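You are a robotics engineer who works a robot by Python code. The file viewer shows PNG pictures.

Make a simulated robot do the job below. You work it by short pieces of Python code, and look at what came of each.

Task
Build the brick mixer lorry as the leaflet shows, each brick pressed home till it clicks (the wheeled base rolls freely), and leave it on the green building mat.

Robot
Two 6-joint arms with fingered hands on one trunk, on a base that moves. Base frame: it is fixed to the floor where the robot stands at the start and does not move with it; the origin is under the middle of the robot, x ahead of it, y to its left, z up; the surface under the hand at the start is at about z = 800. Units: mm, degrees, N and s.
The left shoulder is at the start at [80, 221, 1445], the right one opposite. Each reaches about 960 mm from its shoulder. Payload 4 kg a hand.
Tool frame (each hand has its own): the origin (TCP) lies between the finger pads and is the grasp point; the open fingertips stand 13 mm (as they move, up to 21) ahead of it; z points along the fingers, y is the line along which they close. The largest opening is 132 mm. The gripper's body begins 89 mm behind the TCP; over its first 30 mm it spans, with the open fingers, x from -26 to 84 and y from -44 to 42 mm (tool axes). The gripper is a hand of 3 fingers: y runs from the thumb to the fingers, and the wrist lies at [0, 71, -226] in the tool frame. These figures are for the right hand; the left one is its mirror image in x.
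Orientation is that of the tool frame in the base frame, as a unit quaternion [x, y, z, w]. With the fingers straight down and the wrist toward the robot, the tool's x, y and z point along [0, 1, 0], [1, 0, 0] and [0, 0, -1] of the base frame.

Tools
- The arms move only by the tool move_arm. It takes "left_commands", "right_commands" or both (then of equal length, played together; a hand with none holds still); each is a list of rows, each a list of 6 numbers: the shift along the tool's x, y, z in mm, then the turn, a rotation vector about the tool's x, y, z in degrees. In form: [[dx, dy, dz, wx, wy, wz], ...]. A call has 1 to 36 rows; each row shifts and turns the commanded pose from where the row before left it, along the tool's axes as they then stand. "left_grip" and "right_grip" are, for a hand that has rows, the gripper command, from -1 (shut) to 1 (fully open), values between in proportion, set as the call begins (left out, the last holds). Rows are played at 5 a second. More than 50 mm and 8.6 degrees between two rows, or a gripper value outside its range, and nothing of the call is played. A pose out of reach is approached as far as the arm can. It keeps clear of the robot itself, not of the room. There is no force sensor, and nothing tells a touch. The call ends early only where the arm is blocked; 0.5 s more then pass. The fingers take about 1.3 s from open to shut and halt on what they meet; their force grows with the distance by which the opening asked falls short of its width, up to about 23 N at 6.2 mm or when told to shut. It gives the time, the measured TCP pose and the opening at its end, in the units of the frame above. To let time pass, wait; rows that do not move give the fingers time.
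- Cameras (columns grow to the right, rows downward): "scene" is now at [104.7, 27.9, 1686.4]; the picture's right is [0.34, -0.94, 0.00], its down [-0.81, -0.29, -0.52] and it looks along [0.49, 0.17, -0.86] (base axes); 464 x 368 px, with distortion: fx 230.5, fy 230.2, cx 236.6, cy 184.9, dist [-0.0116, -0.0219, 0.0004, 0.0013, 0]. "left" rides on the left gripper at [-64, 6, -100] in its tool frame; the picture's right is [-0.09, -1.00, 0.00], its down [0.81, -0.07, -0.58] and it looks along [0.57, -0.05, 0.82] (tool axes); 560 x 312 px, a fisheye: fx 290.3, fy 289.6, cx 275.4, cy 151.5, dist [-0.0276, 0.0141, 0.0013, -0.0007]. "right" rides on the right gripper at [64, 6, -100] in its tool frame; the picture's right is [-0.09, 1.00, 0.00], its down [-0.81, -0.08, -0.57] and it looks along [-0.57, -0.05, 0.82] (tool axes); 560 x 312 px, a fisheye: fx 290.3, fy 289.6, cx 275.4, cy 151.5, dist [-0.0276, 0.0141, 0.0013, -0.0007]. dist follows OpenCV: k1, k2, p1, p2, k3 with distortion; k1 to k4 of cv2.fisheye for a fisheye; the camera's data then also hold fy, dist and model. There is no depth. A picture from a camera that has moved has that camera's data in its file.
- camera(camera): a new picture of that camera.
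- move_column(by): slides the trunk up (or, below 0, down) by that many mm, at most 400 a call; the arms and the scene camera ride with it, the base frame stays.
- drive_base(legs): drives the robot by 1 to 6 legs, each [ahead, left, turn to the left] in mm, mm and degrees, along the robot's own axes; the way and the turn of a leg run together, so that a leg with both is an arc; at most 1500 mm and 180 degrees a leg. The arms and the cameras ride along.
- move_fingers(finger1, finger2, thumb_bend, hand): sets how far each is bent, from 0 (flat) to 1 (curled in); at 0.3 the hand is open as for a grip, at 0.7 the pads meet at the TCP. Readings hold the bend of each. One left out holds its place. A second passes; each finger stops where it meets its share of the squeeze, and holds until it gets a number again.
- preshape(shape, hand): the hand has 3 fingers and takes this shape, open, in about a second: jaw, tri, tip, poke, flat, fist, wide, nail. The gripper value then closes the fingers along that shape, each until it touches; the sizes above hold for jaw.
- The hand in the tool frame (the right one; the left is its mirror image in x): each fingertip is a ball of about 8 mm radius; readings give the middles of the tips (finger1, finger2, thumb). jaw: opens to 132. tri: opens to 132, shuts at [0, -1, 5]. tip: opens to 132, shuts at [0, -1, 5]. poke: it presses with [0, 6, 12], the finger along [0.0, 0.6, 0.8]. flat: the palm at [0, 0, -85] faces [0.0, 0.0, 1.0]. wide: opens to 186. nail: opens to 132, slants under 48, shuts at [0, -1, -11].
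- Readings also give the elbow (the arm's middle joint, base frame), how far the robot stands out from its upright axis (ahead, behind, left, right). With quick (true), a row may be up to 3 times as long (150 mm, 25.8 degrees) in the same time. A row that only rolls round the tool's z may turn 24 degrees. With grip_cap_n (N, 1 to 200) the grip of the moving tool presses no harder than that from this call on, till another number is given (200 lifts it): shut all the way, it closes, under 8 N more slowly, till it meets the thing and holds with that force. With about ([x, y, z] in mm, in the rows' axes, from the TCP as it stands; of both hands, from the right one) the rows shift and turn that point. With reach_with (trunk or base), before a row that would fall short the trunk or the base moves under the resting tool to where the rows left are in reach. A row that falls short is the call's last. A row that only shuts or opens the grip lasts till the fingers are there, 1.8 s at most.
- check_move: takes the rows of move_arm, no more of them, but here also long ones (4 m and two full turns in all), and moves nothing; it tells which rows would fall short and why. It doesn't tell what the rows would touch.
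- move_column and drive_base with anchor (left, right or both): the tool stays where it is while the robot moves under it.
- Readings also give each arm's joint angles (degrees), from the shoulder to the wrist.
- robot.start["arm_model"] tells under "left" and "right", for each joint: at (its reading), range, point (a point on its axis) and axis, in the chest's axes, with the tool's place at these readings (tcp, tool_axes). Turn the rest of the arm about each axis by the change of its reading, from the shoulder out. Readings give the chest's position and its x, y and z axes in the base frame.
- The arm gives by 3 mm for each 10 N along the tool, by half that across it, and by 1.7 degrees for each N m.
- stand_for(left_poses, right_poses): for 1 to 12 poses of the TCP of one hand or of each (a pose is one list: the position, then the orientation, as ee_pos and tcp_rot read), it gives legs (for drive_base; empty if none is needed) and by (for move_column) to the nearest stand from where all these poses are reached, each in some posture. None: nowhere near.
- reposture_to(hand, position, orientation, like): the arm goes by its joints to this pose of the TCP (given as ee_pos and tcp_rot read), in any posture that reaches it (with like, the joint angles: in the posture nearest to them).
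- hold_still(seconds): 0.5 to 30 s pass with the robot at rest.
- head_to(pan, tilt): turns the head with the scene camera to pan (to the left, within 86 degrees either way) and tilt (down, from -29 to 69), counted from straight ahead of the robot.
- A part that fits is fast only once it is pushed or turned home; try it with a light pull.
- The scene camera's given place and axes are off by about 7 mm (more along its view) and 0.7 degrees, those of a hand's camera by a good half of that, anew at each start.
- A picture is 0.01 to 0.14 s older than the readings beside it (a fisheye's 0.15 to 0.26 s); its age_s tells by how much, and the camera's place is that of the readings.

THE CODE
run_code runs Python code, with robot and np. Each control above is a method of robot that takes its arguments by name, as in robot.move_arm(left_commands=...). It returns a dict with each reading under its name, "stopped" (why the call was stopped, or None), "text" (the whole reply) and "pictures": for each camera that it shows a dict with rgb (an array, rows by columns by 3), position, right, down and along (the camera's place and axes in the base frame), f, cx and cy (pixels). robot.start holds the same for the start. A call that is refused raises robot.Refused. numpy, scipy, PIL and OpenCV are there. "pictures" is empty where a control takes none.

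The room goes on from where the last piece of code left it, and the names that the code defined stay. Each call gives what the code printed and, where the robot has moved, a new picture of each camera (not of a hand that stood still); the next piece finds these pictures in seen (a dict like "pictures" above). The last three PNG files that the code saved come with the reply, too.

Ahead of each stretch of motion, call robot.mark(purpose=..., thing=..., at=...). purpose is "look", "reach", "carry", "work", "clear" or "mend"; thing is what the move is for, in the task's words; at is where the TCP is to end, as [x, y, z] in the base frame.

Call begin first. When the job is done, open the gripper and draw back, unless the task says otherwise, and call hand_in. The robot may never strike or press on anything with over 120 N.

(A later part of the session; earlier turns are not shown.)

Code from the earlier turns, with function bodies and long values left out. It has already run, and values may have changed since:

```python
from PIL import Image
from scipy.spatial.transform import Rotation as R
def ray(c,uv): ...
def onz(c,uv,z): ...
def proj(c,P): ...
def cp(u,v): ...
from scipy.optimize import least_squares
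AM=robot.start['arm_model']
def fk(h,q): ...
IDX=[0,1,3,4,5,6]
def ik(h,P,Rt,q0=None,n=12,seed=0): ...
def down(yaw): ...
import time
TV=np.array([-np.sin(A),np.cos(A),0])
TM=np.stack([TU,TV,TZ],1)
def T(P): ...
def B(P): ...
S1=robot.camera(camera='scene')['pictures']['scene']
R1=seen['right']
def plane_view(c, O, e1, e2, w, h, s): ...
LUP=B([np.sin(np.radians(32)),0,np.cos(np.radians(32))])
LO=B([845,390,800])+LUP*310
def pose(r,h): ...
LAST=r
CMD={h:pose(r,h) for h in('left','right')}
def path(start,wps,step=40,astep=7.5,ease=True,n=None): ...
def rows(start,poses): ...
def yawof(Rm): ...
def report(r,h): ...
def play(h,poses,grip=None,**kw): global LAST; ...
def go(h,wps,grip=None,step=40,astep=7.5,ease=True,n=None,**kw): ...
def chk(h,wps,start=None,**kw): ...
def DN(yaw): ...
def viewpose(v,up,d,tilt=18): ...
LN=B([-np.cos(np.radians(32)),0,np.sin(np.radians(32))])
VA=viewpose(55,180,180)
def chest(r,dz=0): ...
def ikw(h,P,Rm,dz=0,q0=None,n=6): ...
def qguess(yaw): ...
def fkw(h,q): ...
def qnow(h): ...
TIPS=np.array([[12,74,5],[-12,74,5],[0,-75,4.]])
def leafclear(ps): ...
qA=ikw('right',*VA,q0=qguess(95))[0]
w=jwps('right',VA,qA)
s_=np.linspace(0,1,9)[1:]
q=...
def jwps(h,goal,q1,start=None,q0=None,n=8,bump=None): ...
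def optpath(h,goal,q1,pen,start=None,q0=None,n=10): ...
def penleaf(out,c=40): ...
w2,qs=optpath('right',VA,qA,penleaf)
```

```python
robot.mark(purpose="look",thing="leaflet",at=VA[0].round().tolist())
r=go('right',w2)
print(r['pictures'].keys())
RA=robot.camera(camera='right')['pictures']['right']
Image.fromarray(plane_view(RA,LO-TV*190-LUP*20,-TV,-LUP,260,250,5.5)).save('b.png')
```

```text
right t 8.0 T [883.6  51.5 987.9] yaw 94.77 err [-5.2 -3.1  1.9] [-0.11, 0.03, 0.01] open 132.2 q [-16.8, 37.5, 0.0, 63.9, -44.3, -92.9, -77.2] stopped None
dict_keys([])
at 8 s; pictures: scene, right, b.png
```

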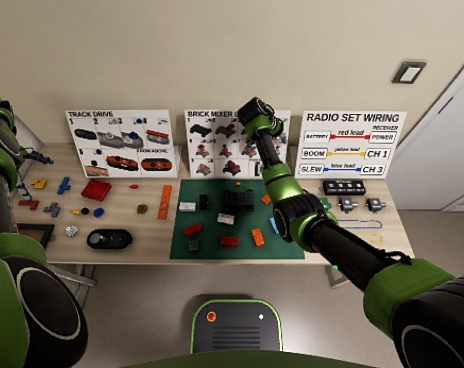

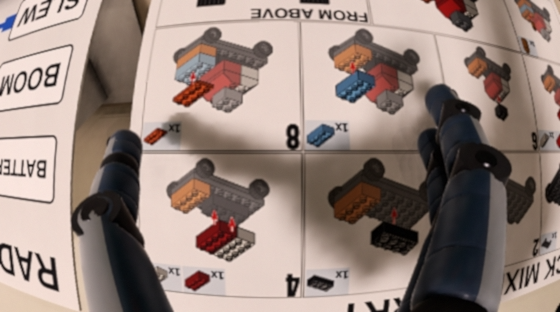

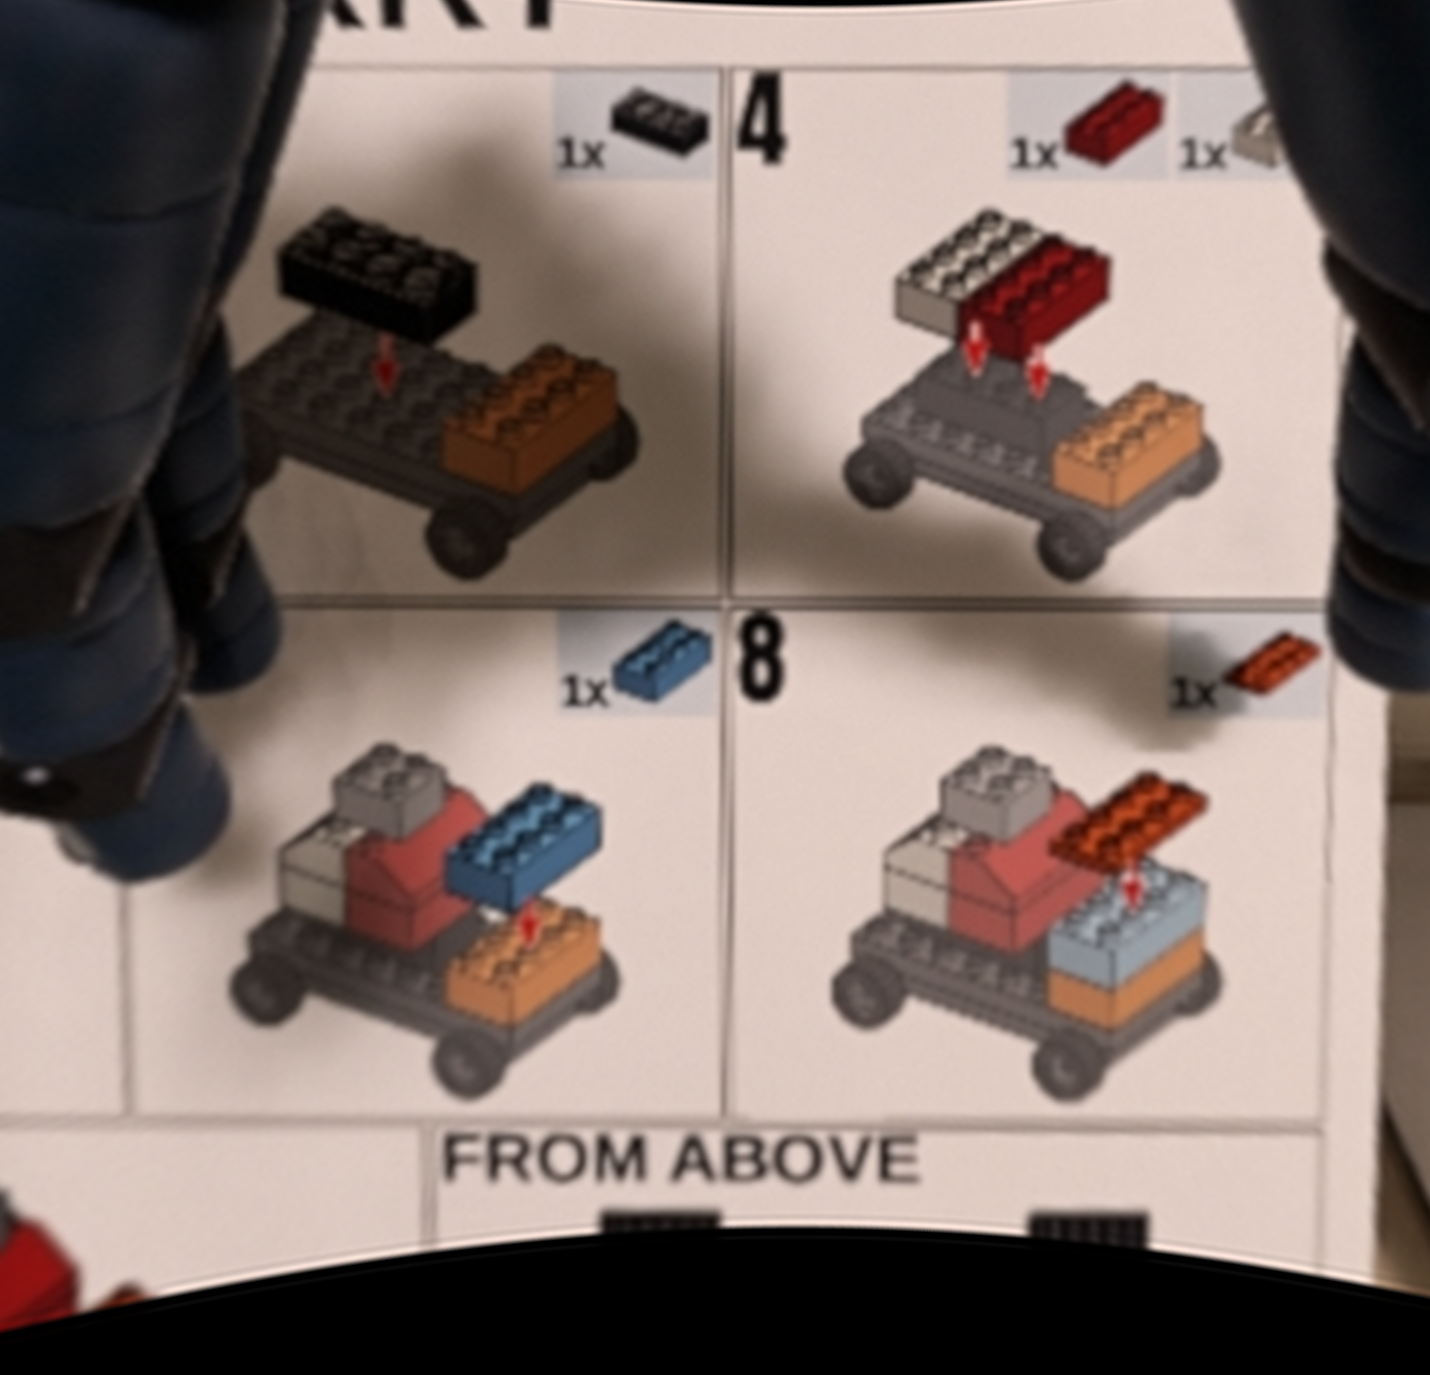

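```python
rr=robot.camera(camera='scene'); S2=rr['pictures']['scene']; print(rr['text'])
def tri(obs):
    Am=np.zeros((3,3)); b=np.zeros(3)
    for c,uv in obs:
        d=ray(c,uv)[0]; d/=np.linalg.norm(d); M=np.eye(3)-np.outer(d,d); Am+=M; b+=M@c['position']
    return np.linalg.solve(Am,b)
def zp(u,v,s,x0=0,y0=0): return (x0+(u+.5)/s-.5,y0+(v+.5)/s-.5)
print('orange R1',T(onz(R1,[zp(*x,3) for x in [(213,343),(297,279),(331,329),(247,391)]],821)))
print('orange S1',T(onz(S1,zp(649,1060,6,150,60),821)))
print('plate R1',T(onz(R1,[zp(*x,3) for x in [(572,372),(611,323),(725,412),(682,455)]],808)))
print('base R1',T(onz(R1,[zp(*x,3) for x in [(485,296),(636,273)]],830)))
print('base S1',T(onz(S1,[zp(*x,6,150,60) for x in [(440,787),(622,787),(625,872),(438,872)]],830)))
```

```text
taken
orange R1 [[520.3  94.3 821. ]
 [587.5 117.  821. ]
 [596.6  90.  821. ]
 [529.7  65.2 821. ]]
orange S1 [[560.8  87.6 821. ]]
plate R1 [[703.7  46.4 808. ]
 [727.   68.1 808. ]
 [769.1  18.8 808. ]
 [745.3  -2.6 808. ]]
base R1 [[683.8  97.2 830. ]
 [748.7  98.3 830. ]]
base S1 [[760.  228.9 830. ]
 [760.4  98.3 830. ]
 [692.2  98.8 830. ]
 [691.9 228.1 830. ]]
at 8 s; pictures: none, as the robot has not moved
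```

```python
def G(w): return float(np.clip(2*w/132-1,-1,1))
CMD['right']=pose(LAST,'right')
H1=(B([562,88,880]),DN(109))
print(ikw('right',*H1,q0=qguess(109)))
wp=[(B([720,75,945]),R.from_rotvec(-TV*np.radians(9)).as_matrix()@DN(102)),H1]
chk('right',wp)
```

```text
[array([ -34. ,   -1.1,    0. ,  103. ,  -41. , -108.7,  -86.4])]
10 every row is in reach
right fingertips at the last pose, as now bent (base frame): [[493.0, 246.0, 875.0], [514.0, 257.0, 875.0], [576.0, 121.0, 876.0]]
at 8 s; pictures: scene
```

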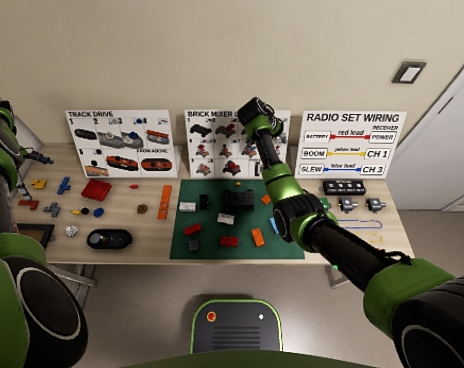

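```python
robot.mark(purpose="reach",thing="orange 2x4 brick",at=B([562,88,822]).round().tolist())
r=go('right',wp,grip=G(62))
print(r['right_fingertips'],r['right_bend'],r['chest position'])
def snap(h):
    rr=robot.camera(camera=h); c=rr['pictures'][h]
    return c
def big(c,name='a.png',box=None,s=3,gamma=1):
    a=c['rgb'] if isinstance(c,dict) else c
    if gamma!=1: a=(255*(a/255.)**gamma).astype(np.uint8)
    I=Image.fromarray(a)
    if box: I=I.crop(box)
    I.resize((int(I.width*s),int(I.height*s)),Image.BICUBIC).save(name)
C1=snap('right'); big(C1); print({k:v for k,v in C1.items() if k!='rgb'})
```

```text
right t 10.7 T [561.3  89.2 880.7] yaw 108.97 err [-0.7  1.2  0.7] [0.11, 0.01, -0.03] open 61.0 q [-34.1, -1.6, 0.0, 104.0, -40.9, -109.0, -86.4] stopped None
[[12.6, 39.5, 5.4], [-11.4, 39.8, 5.2], [-0.4, -39.9, 3.3]] [0.51, 0.51, 0.51] [121.9, 195.1, 1447.0]
{'position': array([480.3, 161.2, 979.7]), 'right': array([-0.4,  0.9,  0. ]), 'down': array([0.7, 0.3, 0.6]), 'along': array([ 0.5,  0.2, -0.8]), 'f': 290.3, 'cx': 275.4, 'cy': 151.5, 'fy': 289.6, 'dist': array([-0.,  0.,  0., -0.]), 'model': 'fisheye', 'age_s': 0.171}
at 11 s; pictures: scene, right, a.png
```

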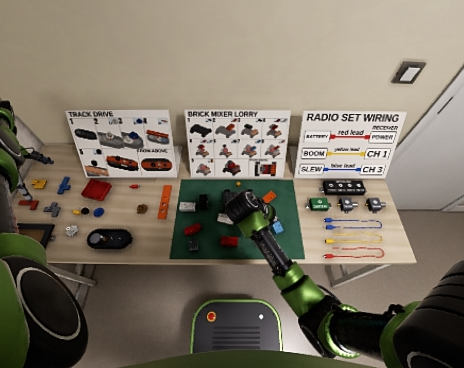

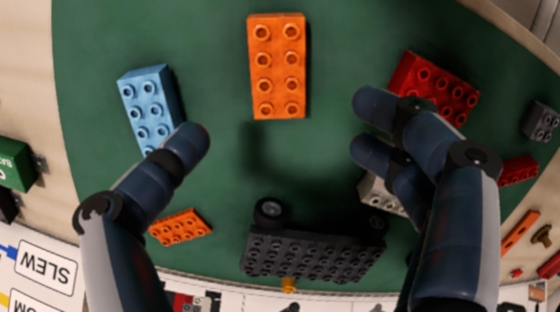

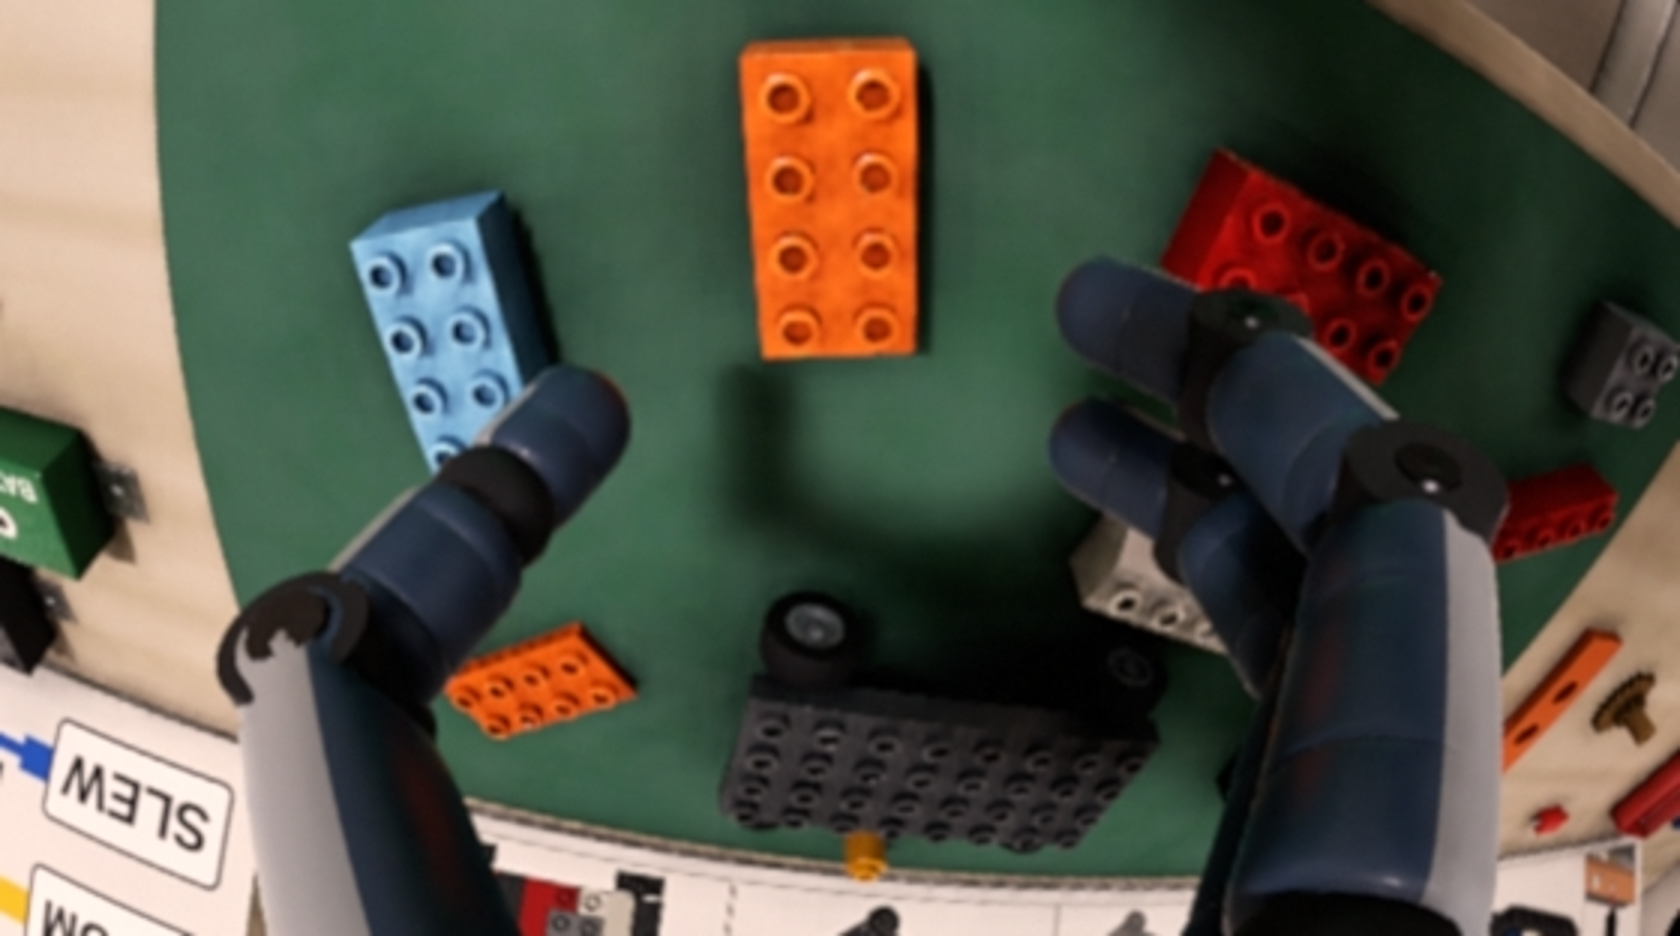

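```python
src=r'''
import numpy as np, cv2
from scipy.spatial.transform import Rotation as R
from PIL import Image
DIM=dict(pitch=16.,gap=.1,H=19.2,ro=4.7,ri=3.0,hs=4.5,hd=4.0,plate=6.4,lip=3.4,baseH=9.6)
def part(kind,pos=(0,0,0),yaw=0,**kw):
    d=dict(kind=kind,pos=np.array(pos,float),yaw=yaw); d.update(kw); return d
def geom(pt,D):
    k=pt['kind']; p=D['pitch']; g=D['gap']
    nx,ny,H={'brick':(4,2,D['H']),'slope':(4,2,D['H']),'plate':(4,2,D['plate']),'b22':(2,2,D['H']),'base':(8,4,D['baseH']),'round':(1,1,D.get('rH',D['H']))}[k]
    a=nx*p/2-g; b=ny*p/2-g
    pl=[((0,0,1),H),((1,0,0),a),((-1,0,0),a),((0,1,0),b),((0,-1,0),b),((0,0,-1),0)]
    st=[((i-(nx-1)/2)*p,(j-(ny-1)/2)*p) for i in range(nx) for j in range(ny)]
    if k=='slope':   # slope falls toward -y
        n=np.array([0,-(H-D['lip']),b]); n=n/np.linalg.norm(n); pl.append((tuple(n),n[2]*H)); st=[s for s in st if s[1]>0]
    if k=='round':
        a=b=D.get('rr',7.8); pl=[pl[0],pl[5]]+[((np.cos(t),np.sin(t),0),a) for t in np.arange(16)*np.pi/8]
    return pl,st,a,b,H
def Kof(c): return np.array([[c['f'],0,c['cx']],[0,c['fy'],c['cy']],[0,0,1]])
def projc(c,Q):
    Q=np.asarray(Q,float).reshape(-1,3); k=c['dist']
    if c['model']!='fisheye': return cv2.projectPoints(Q.reshape(-1,1,3),np.zeros(3),np.zeros(3),Kof(c),np.array(k))[0].reshape(-1,2)
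    r=np.hypot(Q[:,0],Q[:,1]); th=np.arctan2(r,Q[:,2]); s=th*(1+k[0]*th**2+k[1]*th**4+k[2]*th**6+k[3]*th**8)/np.maximum(r,1e-9)
    return np.stack([c['f']*Q[:,0]*s+c['cx'],c['fy']*Q[:,1]*s+c['cy']],1)
_RC={}
def raygrid(c,ss):
    key=(c['f'],ss)
    if key not in _RC:
        h,w=c['rgb'].shape[:2]; X,Y=np.meshgrid((np.arange(w*ss)+.5)/ss-.5,(np.arange(h*ss)+.5)/ss-.5)
        rng=np.random.default_rng(0); X=X+rng.uniform(-.5,.5,X.shape)/ss; Y=Y+rng.uniform(-.5,.5,X.shape)/ss
        if c['model']=='fisheye':
            x=(X-c['cx'])/c['f']; y=(Y-c['cy'])/c['fy']; td=np.hypot(x,y); th=td.copy(); k=c['dist']
            for _ in range(12): th=td/(1+k[0]*th**2+k[1]*th**4+k[2]*th**6+k[3]*th**8)
            s=np.sin(th)/np.maximum(td,1e-9); d=np.stack([x*s,y*s,np.cos(th)],-1)
        else:
            n=cv2.undistortPoints(np.stack([X,Y],-1).reshape(-1,1,2),Kof(c),np.array(c['dist'])).reshape(X.shape+(2,))
            d=np.concatenate([n,np.ones(X.shape+(1,))],-1); d/=np.linalg.norm(d,axis=-1,keepdims=True)
        _RC[key]=d.astype(np.float32)
    return _RC[key]
def Rz(a): return R.from_euler('z',a,degrees=True).as_matrix()
def boxpts(a,b,z0,z1,n=5):
    g=np.linspace(-1,1,n); return np.array([(a*i,b*j,z) for i in g for j in g for z in (z0,z1)])
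def roi_of(c,parts,Rc,tc,D,m=7):
    U=[]
    for pt in parts:
        pl,st,a,b,H=geom(pt,D); U.append(projc(c,(boxpts(a,b,0,H+D['hs'])@Rz(pt['yaw']).T+pt['pos'])@Rc.T+tc))
    U=np.concatenate(U); h,w=c['rgb'].shape[:2]
    return (int(max(0,U[:,0].min()-m)),int(max(0,U[:,1].min()-m)),int(min(w,U[:,0].max()+m+1)),int(min(h,U[:,1].max()+m+1)))
NC=32
def render(c,parts,Rc,tc,D,roi,ss=3):
    x0,y0,x1,y1=roi; dirs=raygrid(c,ss)[y0*ss:y1*ss,x0*ss:x1*ss]; sh=dirs.shape[:2]
    Z=np.full(sh,1e9,np.float32); C=np.full(sh,-1,np.int32); AZ=np.zeros(sh,np.float32)
    def sub(P):
        u=projc(c,P); i0=int(max(0,(u[:,1].min()-1-y0)*ss)); i1=int(max(0,(u[:,1].max()+2-y0)*ss)); j0=int(max(0,(u[:,0].min()-1-x0)*ss)); j1=int(max(0,(u[:,0].max()+2-x0)*ss))
        return (slice(i0,i1),slice(j0,j1))
    for ip,pt in enumerate(parts):
        pl,st,a,b,H=geom(pt,D); Rl=Rc@Rz(pt['yaw']); tl=Rc@pt['pos']+tc; o=(-Rl.T@tl).astype(np.float32); R32=Rl.astype(np.float32)
        s=sub(boxpts(a,b,0,H)@Rl.T+tl); d=dirs[s]@R32
        if d.size:
            tin=np.full(d.shape[:2],-1e9,np.float32); tout=np.full(d.shape[:2],1e9,np.float32); f=np.zeros(d.shape[:2],np.int32)
            for k,(n,h) in enumerate(pl):
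                n=np.array(n,np.float32); dn=d@n; dn[np.abs(dn)<1e-9]=1e-9; t=(h-o@n)/dn
                e=(dn<0)&(t>tin); tin[e]=t[e]; f[e]=k; tout=np.where(dn>0,np.minimum(tout,t),tout)
            hit=(tin<tout)&(tin>0)&(tin<Z[s]); Z[s][hit]=tin[hit]; C[s][hit]=ip*NC+f[hit]
        ro,ri,hs,hd=D['ro'],D['ri'],D['hs'],D['hd']; bp=boxpts(ro,ro,H,H+hs,2)
        for sx,sy in st:
            s=sub((bp+[sx,sy,0])@Rl.T+tl); d=dirs[s]@R32
            if not d.size: continue
            ox,oy,oz=o[0]-sx,o[1]-sy,o[2]; dx,dy,dz=d[...,0],d[...,1],np.minimum(d[...,2],-1e-6)
            A=dx*dx+dy*dy+1e-12; Bq=ox*dx+oy*dy; tt=(H+hs-oz)/dz; r2=(ox+tt*dx)**2+(oy+tt*dy)**2
            di=Bq*Bq-A*(ox*ox+oy*oy-ro*ro); tw=(-Bq-np.sqrt(np.maximum(di,0)))/A; zw=oz+tw*dz
            wall=(di>0)&(zw<H+hs)&(zw>H); top=(r2<=ro*ro)
            ti=(-Bq+np.sqrt(np.maximum(Bq*Bq-A*(ox*ox+oy*oy-ri*ri),0)))/A; tf=(H+hs-hd-oz)/dz
            hole=r2<ri*ri; t=np.where(top,tt,tw); cl=np.where(top,28,29); cl=np.where(hole,np.where(ti<tf,30,31),cl)
            t2=np.where(hole,np.minimum(ti,tf),t); az=np.arctan2(oy+t2*dy,ox+t2*dx)
            hit=(top|wall)&(t<Z[s]); Z[s][hit]=t[hit]; C[s][hit]=ip*NC+cl[hit]; AZ[s][hit]=az[hit]
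    return C,AZ,Z
def dn(a,ss,sig):
    a=cv2.resize(a,(a.shape[1]//ss,a.shape[0]//ss),interpolation=cv2.INTER_AREA); return cv2.GaussianBlur(a,(0,0),sig)
def feats(cl,az,X,Y):
    one=np.ones_like(X)
    if cl%NC in(29,30): return np.stack([one,X,Y,np.cos(az),np.sin(az),np.cos(2*az),np.sin(2*az)],-1)
    return np.stack([one,X,Y,X*X,X*Y,Y*Y],-1) if cl%NC in (0,28) else np.stack([one,X,Y],-1)
class Fit:
    def __init__(s,c,parts,Rc,tc,D=None,mask=None,ss=3,sig=.8,gamma=.7,roi=None):
        s.c=c; s.parts=parts; s.D=dict(D or DIM); s.ss=ss; s.sig=sig; s.roi=roi or roi_of(c,parts,Rc,tc,s.D); x0,y0,x1,y1=s.roi
        s.I0=((c['rgb'][y0:y1,x0:x1]/255.)**gamma*255).astype(np.float32); s.I=s.I0
        s.valid=np.ones(s.I.shape[:2],bool) if mask is None else ~mask[y0:y1,x0:x1]
        h,w=s.I.shape[:2]; s.X,s.Y=np.meshgrid(np.linspace(-1,1,w*ss,dtype=np.float32),np.linspace(-1,1,h*ss,dtype=np.float32)); s.eb=0
    def blur(s,eb):
        s.eb=eb; s.I=cv2.GaussianBlur(s.I0,(0,0),eb) if eb>0 else s.I0
    def sg(s): return float(np.hypot(s.sig,s.eb))
    def photo(s,Rc,tc,D=None):
        C,AZ,Z=render(s.c,s.parts,Rc,tc,D or s.D,s.roi,s.ss); al=dn((C>=0).astype(np.float32),s.ss,s.sg()); s.al=al
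        out=((al<.02)&s.valid).astype(np.float32); num=0; den=1e-12
        for g,wg in((1.2,1),(3,.02),(9,1e-4)):
            num=num+wg*cv2.GaussianBlur(s.I*out[...,None],(0,0),g); den=den+wg*cv2.GaussianBlur(out,(0,0),g)
        s.bg=num/den[...,None]; s.use=(al>.01)&s.valid
        cols=[]; s.cls=[]; reg=[]
        for cl in np.unique(C[C>=0]):
            m=C==cl; F=feats(cl,AZ[m],s.X[m],s.Y[m]); mu=F.mean(0); mu[0]=0; F=F-mu; s.cls.append((cl,mu))
            for k in range(F.shape[1]):
                a=np.zeros(C.shape,np.float32); a[m]=F[:,k]; cols.append(dn(a,s.ss,s.sg())[s.use]); reg.append(1e-3 if k==0 else .02)
        Am=np.stack(cols,1).astype(float); y=(s.I-(1-al[...,None])*s.bg)[s.use]; w=np.ones(len(y))
        for _ in range(3):
            co=np.linalg.solve((Am*w[:,None]).T@Am+np.diag(reg),(Am*w[:,None]).T@y); e=np.linalg.norm(y-Am@co,axis=1)
            s.sc=max(3,1.5*np.median(e)); w=1/(1+(e/(2*s.sc))**2)
        s.w=w; s.Am=Am; s.reg=np.array(reg); s.co=co; s.rms=float(np.sqrt(np.mean(np.minimum(e,60)**2)))
    def model(s,Rc,tc,D=None):
        C,AZ,Z=render(s.c,s.parts,Rc,tc,D or s.D,s.roi,s.ss); a=np.zeros(C.shape+(4,),np.float32); k=0
        for cl,mu in s.cls:
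            m=C==cl; n=len(mu); a[m,:3]=(feats(cl,AZ[m],s.X[m],s.Y[m])-mu)@s.co[k:k+n]; a[m,3]=1; k+=n
        a=dn(a,s.ss,s.sg()); return a[...,:3]+(1-a[...,3:])*s.bg
    def normal(s,fn,x,steps):
        s.photo(*fn(x)); M=s.model(*fn(x)); s.M=M; e=(s.I-M)[s.use]; J=[]
        Aw=s.Am*s.w[:,None]; Pm=np.linalg.solve(Aw.T@s.Am+np.diag(s.reg),Aw.T)
        for i,h in enumerate(steps):
            dx=np.zeros(len(x)); dx[i]=h; j=((s.model(*fn(x+dx))-s.model(*fn(x-dx)))/(2*h))[s.use]; J.append((j-s.Am@(Pm@j)).ravel())
        J=np.stack(J,1); w=np.repeat(s.w,3)/s.sc**2/12
        return (J*w[:,None]).T@J,(J*w[:,None]).T@e.ravel()
    def pic(s,Rc,tc,D=None,k=5):
        C,_,_=render(s.c,s.parts,Rc,tc,D or s.D,s.roi,s.ss); s.photo(Rc,tc,D); M=s.model(Rc,tc,D)
        lo,hi=np.percentile(s.I0[s.use],[.5,99.5]); lo=lo*.7
        up=lambda a:np.clip((cv2.resize(a,None,fx=k,fy=k,interpolation=cv2.INTER_CUBIC)-lo)/(hi*1.05-lo)*255,0,255).astype(np.uint8)
        a=up(s.I0); b=a.copy(); Cb=cv2.resize(C.astype(np.float32),(a.shape[1],a.shape[0]),interpolation=cv2.INTER_NEAREST)
        e=(Cb!=np.roll(Cb,1,0))|(Cb!=np.roll(Cb,1,1)); b[e]=(b[e]*.35+np.array([0,255,255])*.65).astype(np.uint8)
        v=cv2.resize(s.valid.astype(np.uint8),(a.shape[1],a.shape[0]),interpolation=cv2.INTER_NEAREST)>0; b[~v]=b[~v]//2+np.array([60,0,60],np.uint8)
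        return np.concatenate([b,up(M)],1 if a.shape[0]*1.3>a.shape[1] else 0)
def solve(jobs,x,steps,prior=None,blurs=(2,2,1,1,0,0,0),verbose=False):
    x=np.array(x,float); x0=x.copy(); Pi=np.diag(1/np.array(prior,float)**2) if prior is not None else np.eye(len(x))*1e-4
    for eb in blurs:
        Hh=Pi.copy(); g=Pi@(x0-x)
        for F,fn in jobs:
            F.blur(eb); h_,g_=F.normal(fn,x,np.array(steps)*(1+eb*.5)); Hh+=h_; g+=g_
        d=np.linalg.solve(Hh,g); x=x+d*1.2
        if verbose: print(eb,np.round(x,2).tolist(),[round(F.rms,1) for F,_ in jobs])
    return x,np.sqrt(np.diag(np.linalg.inv(Hh))),Hh
'''
open('bf.py','w').write(src); exec(src)
def camRT(c): return np.stack([c['right'],c['down'],c['along']],1),np.array(c['position'],float)
def rel(c,Rw,tw):
    Rc,pc=camRT(c); return Rc.T@Rw,Rc.T@(tw-pc)
def tpose(u,v,z,yaw,rx=0,ry=0): return TM@R.from_rotvec(np.radians([rx,ry,0])).as_matrix()@Rz(yaw),B([u,v,z])
q4=T(onz(C1,[zp(*x,3) for x in [(741,57),(916,52),(916,352),(762,360)]],821)); print(q4,q4.mean(0))
t0=time.time()
def fn(x):
    D=dict(DIM); D.update(ro=x[6],ri=x[7],hs=x[8],hd=x[9],gap=x[10]); return rel(C1,*tpose(*x[:6]))+(D,)
x=[*q4.mean(0)[:2],801.8,19,0,0,4.7,3,4.5,4,.1]
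F=Fit(C1,[part('brick')],*fn(x)[:2])
x,sd,_=solve([(F,fn)],x,[.15,.15,.4,.3,.6,.6,.15,.15,.3,.4,.15],prior=[9,9,9,9,.5,.5,1,1,1,2,1],verbose=True)
print(np.round(sd,2).tolist(),time.time()-t0)
Image.fromarray(F.pic(*fn(x),k=7)).save('a.png')
```

```text
[[528.2  65.5 821. ]
 [519.9  95.8 821. ]
 [579.9 112.9 821. ]
 [589.3  82.3 821. ]] [554.3  89.1 821. ]
2 [554.73, 88.95, 800.43, 15.9, 0.09, 0.07, 4.86, 2.9, 5.33, 5.02, 0.09] [19.6]
2 [555.01, 88.89, 799.87, 15.67, -0.11, -0.06, 4.85, 2.8, 4.67, 4.27, 0.06] [11.7]
1 [555.05, 89.01, 799.51, 15.73, 0.11, -0.44, 4.67, 2.89, 4.21, 3.91, -0.08] [14.8]
1 [554.95, 89.0, 799.68, 15.77, 0.06, -0.34, 4.62, 2.92, 4.17, 3.7, -0.09] [13.9]
0 [554.92, 89.06, 799.7, 15.81, 0.24, -0.36, 4.61, 2.89, 4.08, 3.66, -0.11] [17.1]
0 [554.96, 89.11, 799.58, 15.81, 0.37, -0.44, 4.62, 2.87, 4.17, 3.2, -0.13] [16.9]
0 [554.98, 89.14, 799.54, 15.82, 0.47, -0.48, 4.61, 2.87, 4.16, 3.1, -0.13] [16.9]
[0.1, 0.08, 0.24, 0.06, 0.24, 0.22, 0.07, 0.06, 0.23, 1.04, 0.04] 6.020884037017822
at 11 s; pictures: a.png
```

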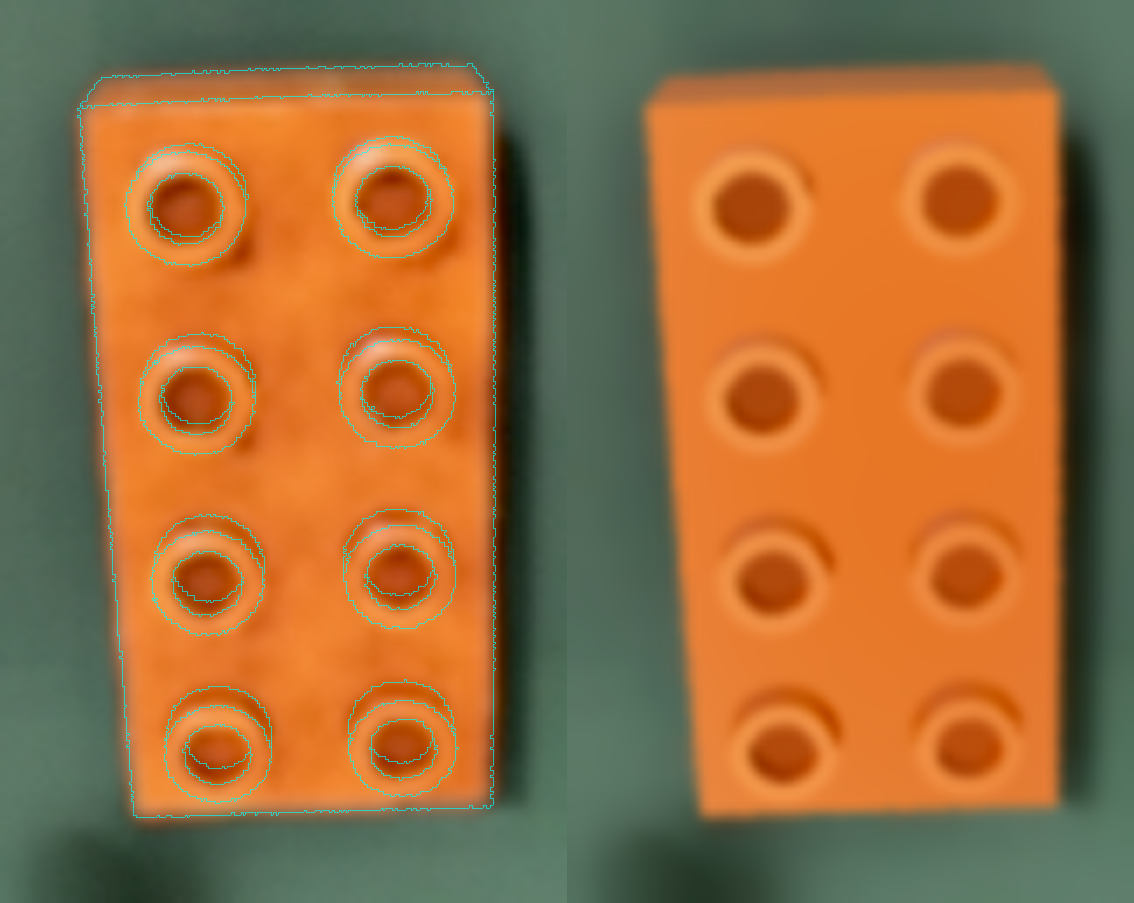

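```python
def toolof(c,h='right'):
    # nominal camera-in-tool from the start data
    c0=robot.start['pictures'][h]; P0,R0_=pose(robot.start,h); Rc0,pc0=camRT(c0)
    Rtc=R0_.T@Rc0; ptc=R0_.T@(pc0-P0); Rc,pc=camRT(c); Rt=Rc@Rtc.T; return pc-Rt@ptc,Rt
NOM={}
for h in('left','right'):
    c0=robot.start['pictures'][h]; P0,R0_=pose(robot.start,h); Rc0,pc0=camRT(c0); NOM[h]=(R0_.T@Rc0,R0_.T@(pc0-P0)); print(h,np.round(NOM[h][0].T,4).tolist(),np.round(NOM[h][1],2).tolist())
P,Rm=pose(LAST,'right'); Rc,pc=camRT(C1); print(np.round((Rm.T@Rc).T,4).tolist(),np.round(Rm.T@(pc-P),2).tolist())
def tipsuv(c,h,tips,cal=np.zeros(6)):
    Rtc,ptc=NOM[h]; Rtc=R.from_rotvec(np.radians(cal[3:])).as_matrix()@Rtc; ptc=ptc+cal[:3]
    Q=(np.array(tips)-ptc)@Rtc; return Q
def ballcirc(c,Q,r=8,n=60):
    d=Q/np.linalg.norm(Q); a=np.cross(d,[0,1,0]); a/=np.linalg.norm(a); b=np.cross(d,a); s=r/np.linalg.norm(Q); t=np.linspace(0,2*np.pi,n)
    return projc(c,d*np.sqrt(1-s*s)+s*(np.outer(np.cos(t),a)+np.outer(np.sin(t),b)))
def drawtips(c,h,tips,cal=np.zeros(6),s=4,box=(90,70,470,190)):
    a=cv2.resize((255*(c['rgb']/255.)**.6).astype(np.uint8),None,fx=s,fy=s,interpolation=cv2.INTER_CUBIC)
    for Q in tipsuv(c,h,tips,cal):
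        for u in ballcirc(c,Q): cv2.circle(a,tuple(((u+.5)*s-.5).round().astype(int).tolist()),1,(255,255,0),-1)
    return a[box[1]*s:box[3]*s,box[0]*s:box[2]*s]
TIP1=LAST['right_fingertips']
Image.fromarray(np.concatenate([drawtips(C1,'right',TIP1),drawtips(RA,'right',robot.start['right_fingertips'])])).save('a.png')
```

```text
left [[-0.0928, -0.9956, -0.0018], [0.8157, -0.075, -0.5736], [0.571, -0.0547, 0.8191]] [-62.89, 6.63, -99.84]
right [[-0.0925, 0.9957, 0.0011], [-0.815, -0.0751, -0.5745], [-0.572, -0.054, 0.8185]] [63.82, 5.9, -99.48]
[[-0.0927, 0.9957, -0.0], [-0.8139, -0.0759, -0.576], [-0.5736, -0.0533, 0.8174]] [61.7, 5.81, -99.02]
at 11 s; pictures: a.png
```

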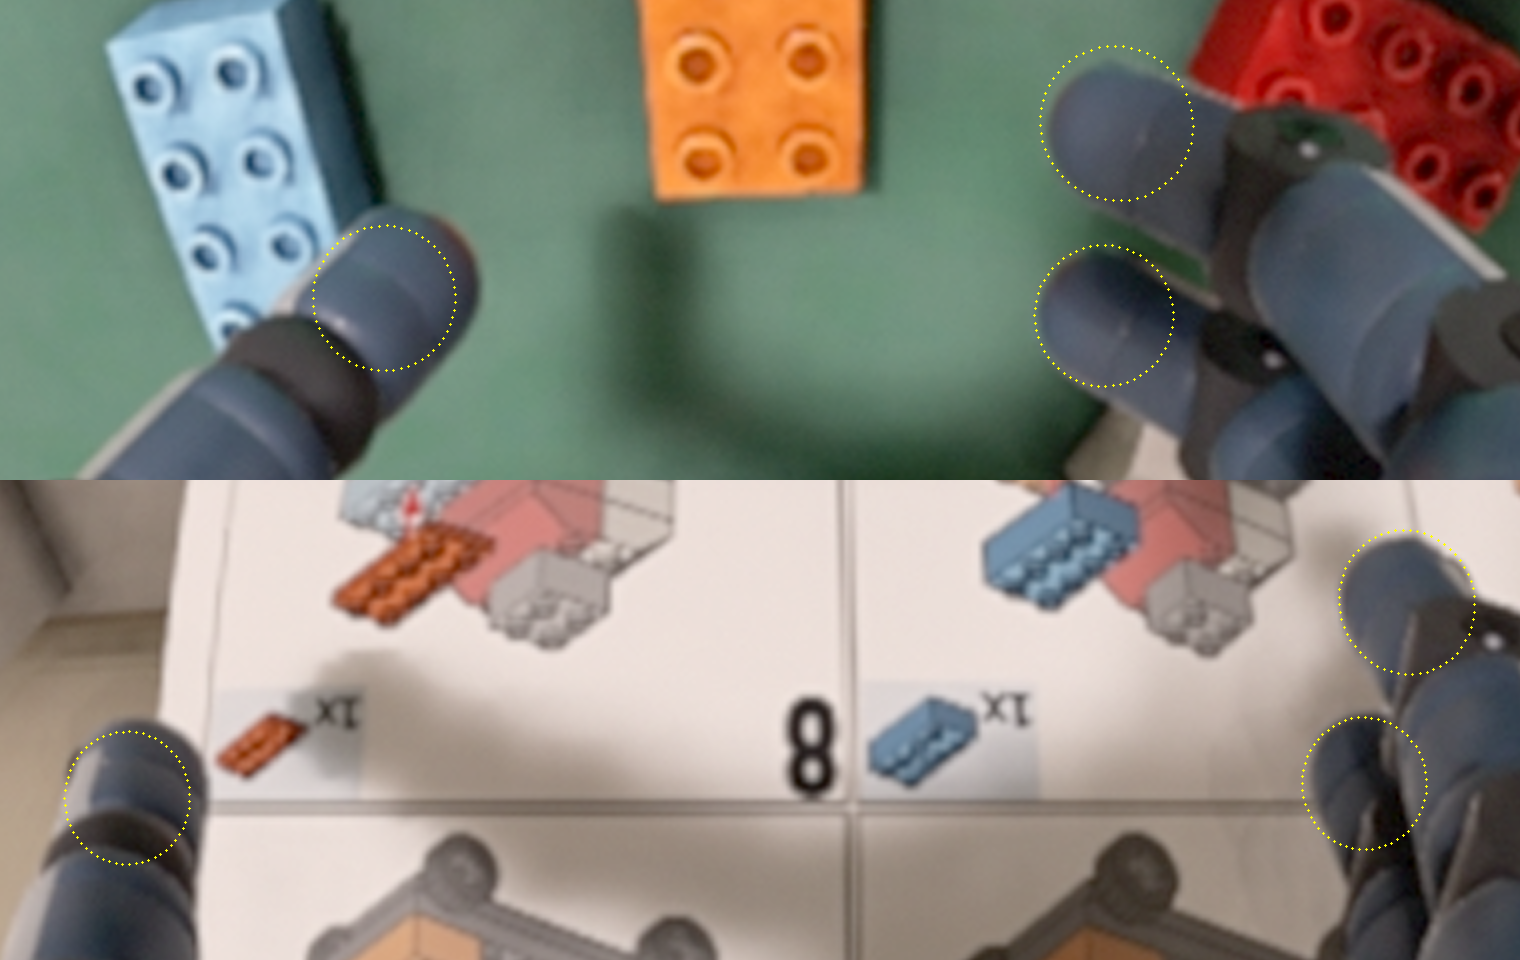

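```python
rr=robot.camera(camera='right'); print(rr.keys()); c=rr['pictures']['right']; print(np.round(c['position'],2).tolist(),np.round(C1['position'],2).tolist(),np.abs(c['rgb'].astype(int)-C1['rgb']).mean())
DIM.update(ro=4.65,ri=2.9,hs=4.4,hd=3.5,gap=0.)
def calc(c,cal):
    Rc,pc=camRT(c); d=dict(c); Rn=Rc@R.from_rotvec(np.radians(cal[3:6])).as_matrix()
    d.update(position=pc+Rc@cal[:3],right=Rn[:,0],down=Rn[:,1],along=Rn[:,2]); return d
def polymask(polys,s=3):
    m=np.zeros((312,560),np.uint8)
    for p_ in polys: cv2.fillPoly(m,[(np.array(p_)/s).round().astype(np.int32)],1)
    return m>0
def fit1(c,parts,x,mask=None,prior=(9,9,5,9,.01,.01),blurs=(2,2,1,1,0,0),gamma=.7,D=None,verbose=False):
    f=lambda x: rel(c,*tpose(*x[:6]))+(D or DIM,)
    x=list(x)+[0,0][:6-len(x)]; F=Fit(c,parts,*f(x)[:2],mask=mask,gamma=gamma,D=D); dist=np.linalg.norm(f(x)[1])/200
    free=[i for i in range(6) if prior[i]>.02]; x=np.array(x,float)
    def g(y):
        z=x.copy(); z[free]=y; return f(z)
    y,sd,_=solve([(F,g)],x[free],(np.array([.15,.15,.3,.3,.6,.6])*dist)[free],np.array(prior)[free],blurs,verbose); x[free]=y
    print('fit',np.round(x,2).tolist(),'sd',np.round(sd,2).tolist(),'rms %.1f'%F.rms); return x,F.pic(*f(x),k=max(2,int(600/max(F.I.shape[:2]))))
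def sheet(ims,name='a.png',W=1800):
    rows_=[[]]; w=0
    for a in ims:
        if w+a.shape[1]>W and rows_[-1]: rows_.append([]); w=0
        rows_[-1].append(a); w+=a.shape[1]
    Hh=sum(max(a.shape[0] for a in r_) for r_ in rows_); o=np.zeros((Hh,max(sum(a.shape[1] for a in r_) for r_ in rows_),3),np.uint8); y=0
    for r_ in rows_:
        x=0
        for a in r_: o[y:y+a.shape[0],x:x+a.shape[1]]=a; x+=a.shape[1]
        y+=max(a.shape[0] for a in r_)
    Image.fromarray(o).save(name)
mC1=polymask([[(440,480),(540,360),(600,355),(640,400),(620,470),(530,580),(430,720),(500,936),(240,936),(210,620)],[(1045,300),(1100,245),(1300,285),(1520,470),(1510,936),(1190,936),(1240,690),(1035,460)]])
ims=[]
xo,a=fit1(R1,[part('brick')],[558,91,800,17]); ims.append(a)
xp,a=fit1(R1,[part('plate')],[736,33,800,-49]); ims.append(a)
print(T(onz(C1,[zp(*x,3) for x in [(582,628),(635,697),(497,738),(445,690)]],806)))
xp2,a=fit1(C1,[part('plate')],[733,31,800,-49],mask=mC1); ims.append(a)
print(T(onz(C1,[zp(*x,3) for x in [(752,697),(1158,738),(1075,845),(722,810)]],830)))
xb,a=fit1(R1,[part('base')],[716,162,820,91],blurs=(3,2,2,1,1,0,0)); ims.append(a)
sheet(ims)
```

```text
dict_keys(['stopped', 'text', 'taken', 'pictures'])
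[480.3, 161.2, 979.7] [480.3, 161.2, 979.7] 2.4349988553113553
fit [559.36, 90.71, 804.59, 16.42, 0.0, 0.0] sd [0.28, 0.18, 0.34, 0.28] rms 19.7
fit [736.05, 33.66, 803.08, -49.28, 0.0, 0.0] sd [0.14, 0.21, 0.36, 0.21] rms 16.5
[[698.6  47.5 806. ]
 [727.2  66.1 806. ]
 [768.6  17.9 806. ]
 [746.3  -0.1 806. ]]
fit [732.44, 32.46, 801.43, -49.32, 0.0, 0.0] sd [0.2, 0.09, 0.17, 0.2] rms 13.0
[[686.7  98.8 830. ]
 [684.  224.8 830. ]
 [750.9 228.  830. ]
 [749.1  99.8 830. ]]
fit [716.37, 161.42, 821.53, 90.32, 0.0, 0.0] sd [0.1, 0.09, 0.24, 0.07] rms 23.0
at 11 s; pictures: a.png
```

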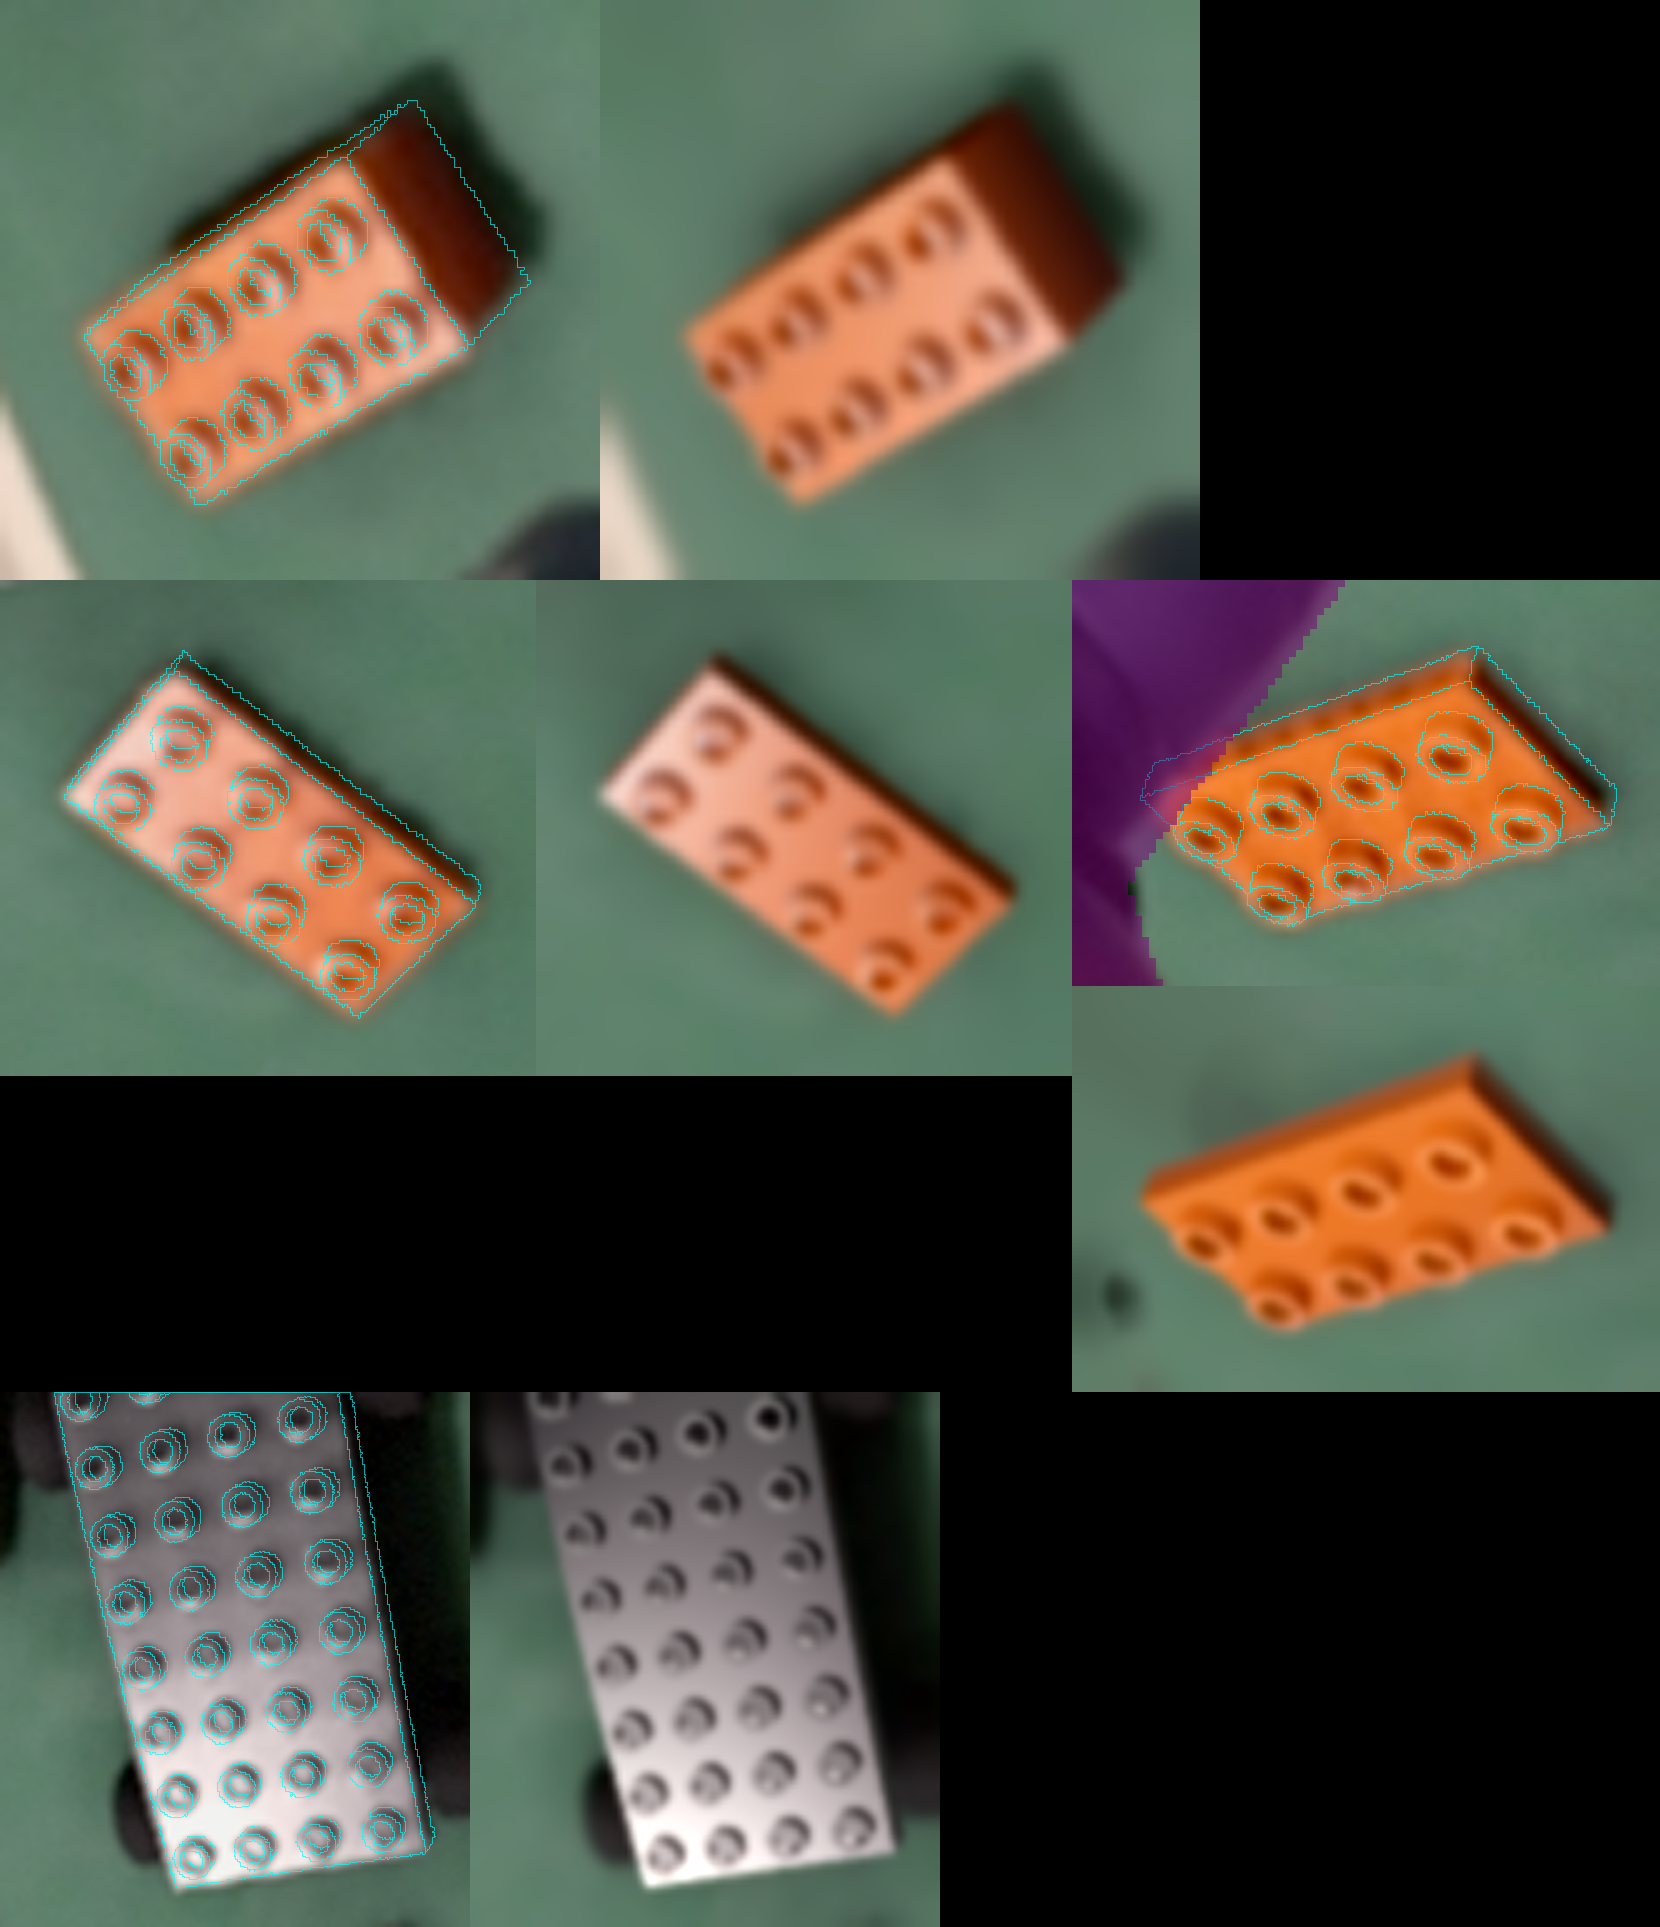

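```python
def snap(h,n=4):
    cs=[robot.camera(camera=h)['pictures'][h] for _ in range(n)]; c=dict(cs[-1])
    c['rgb']=np.mean([x['rgb'] for x in cs[1:] or cs],0).round().astype(np.uint8); c['hand']=h
    if h!='scene':
        P,Rm=toolof(c,h); print(' snap',h,'tool by camera',np.round(T(P),2).tolist(),'yaw %.2f'%yawof(Rm))
    return c
G1=(B([556.3,89.4,819]),DN(105.9))
r=go('right',[(B([556.6,89.4,850]),DN(106.2)),G1],step=20)
C2=snap('right'); big(C2)
x,a=fit1(C2,[part('brick')],[555,89,800,15.9]); sheet([a],'b.png')
```

```text
right t 12.0 T [557.1  90.3 820.3] yaw 105.78 err [0.8 0.9 1.3] [-0.12, 0.11, -0.12] open 61.5 q [-34.5, -1.6, 0.0, 93.8, -38.7, -103.5, -76.9] stopped None
 snap right tool by camera [558.01, 90.16, 820.01] yaw 105.81
fit [560.77, 90.32, 788.26, 17.08, 0.0, 0.0] sd [0.15, 0.07, 0.28, 0.19] rms 32.2
at 12 s; pictures: scene, right, a.png, b.png
```

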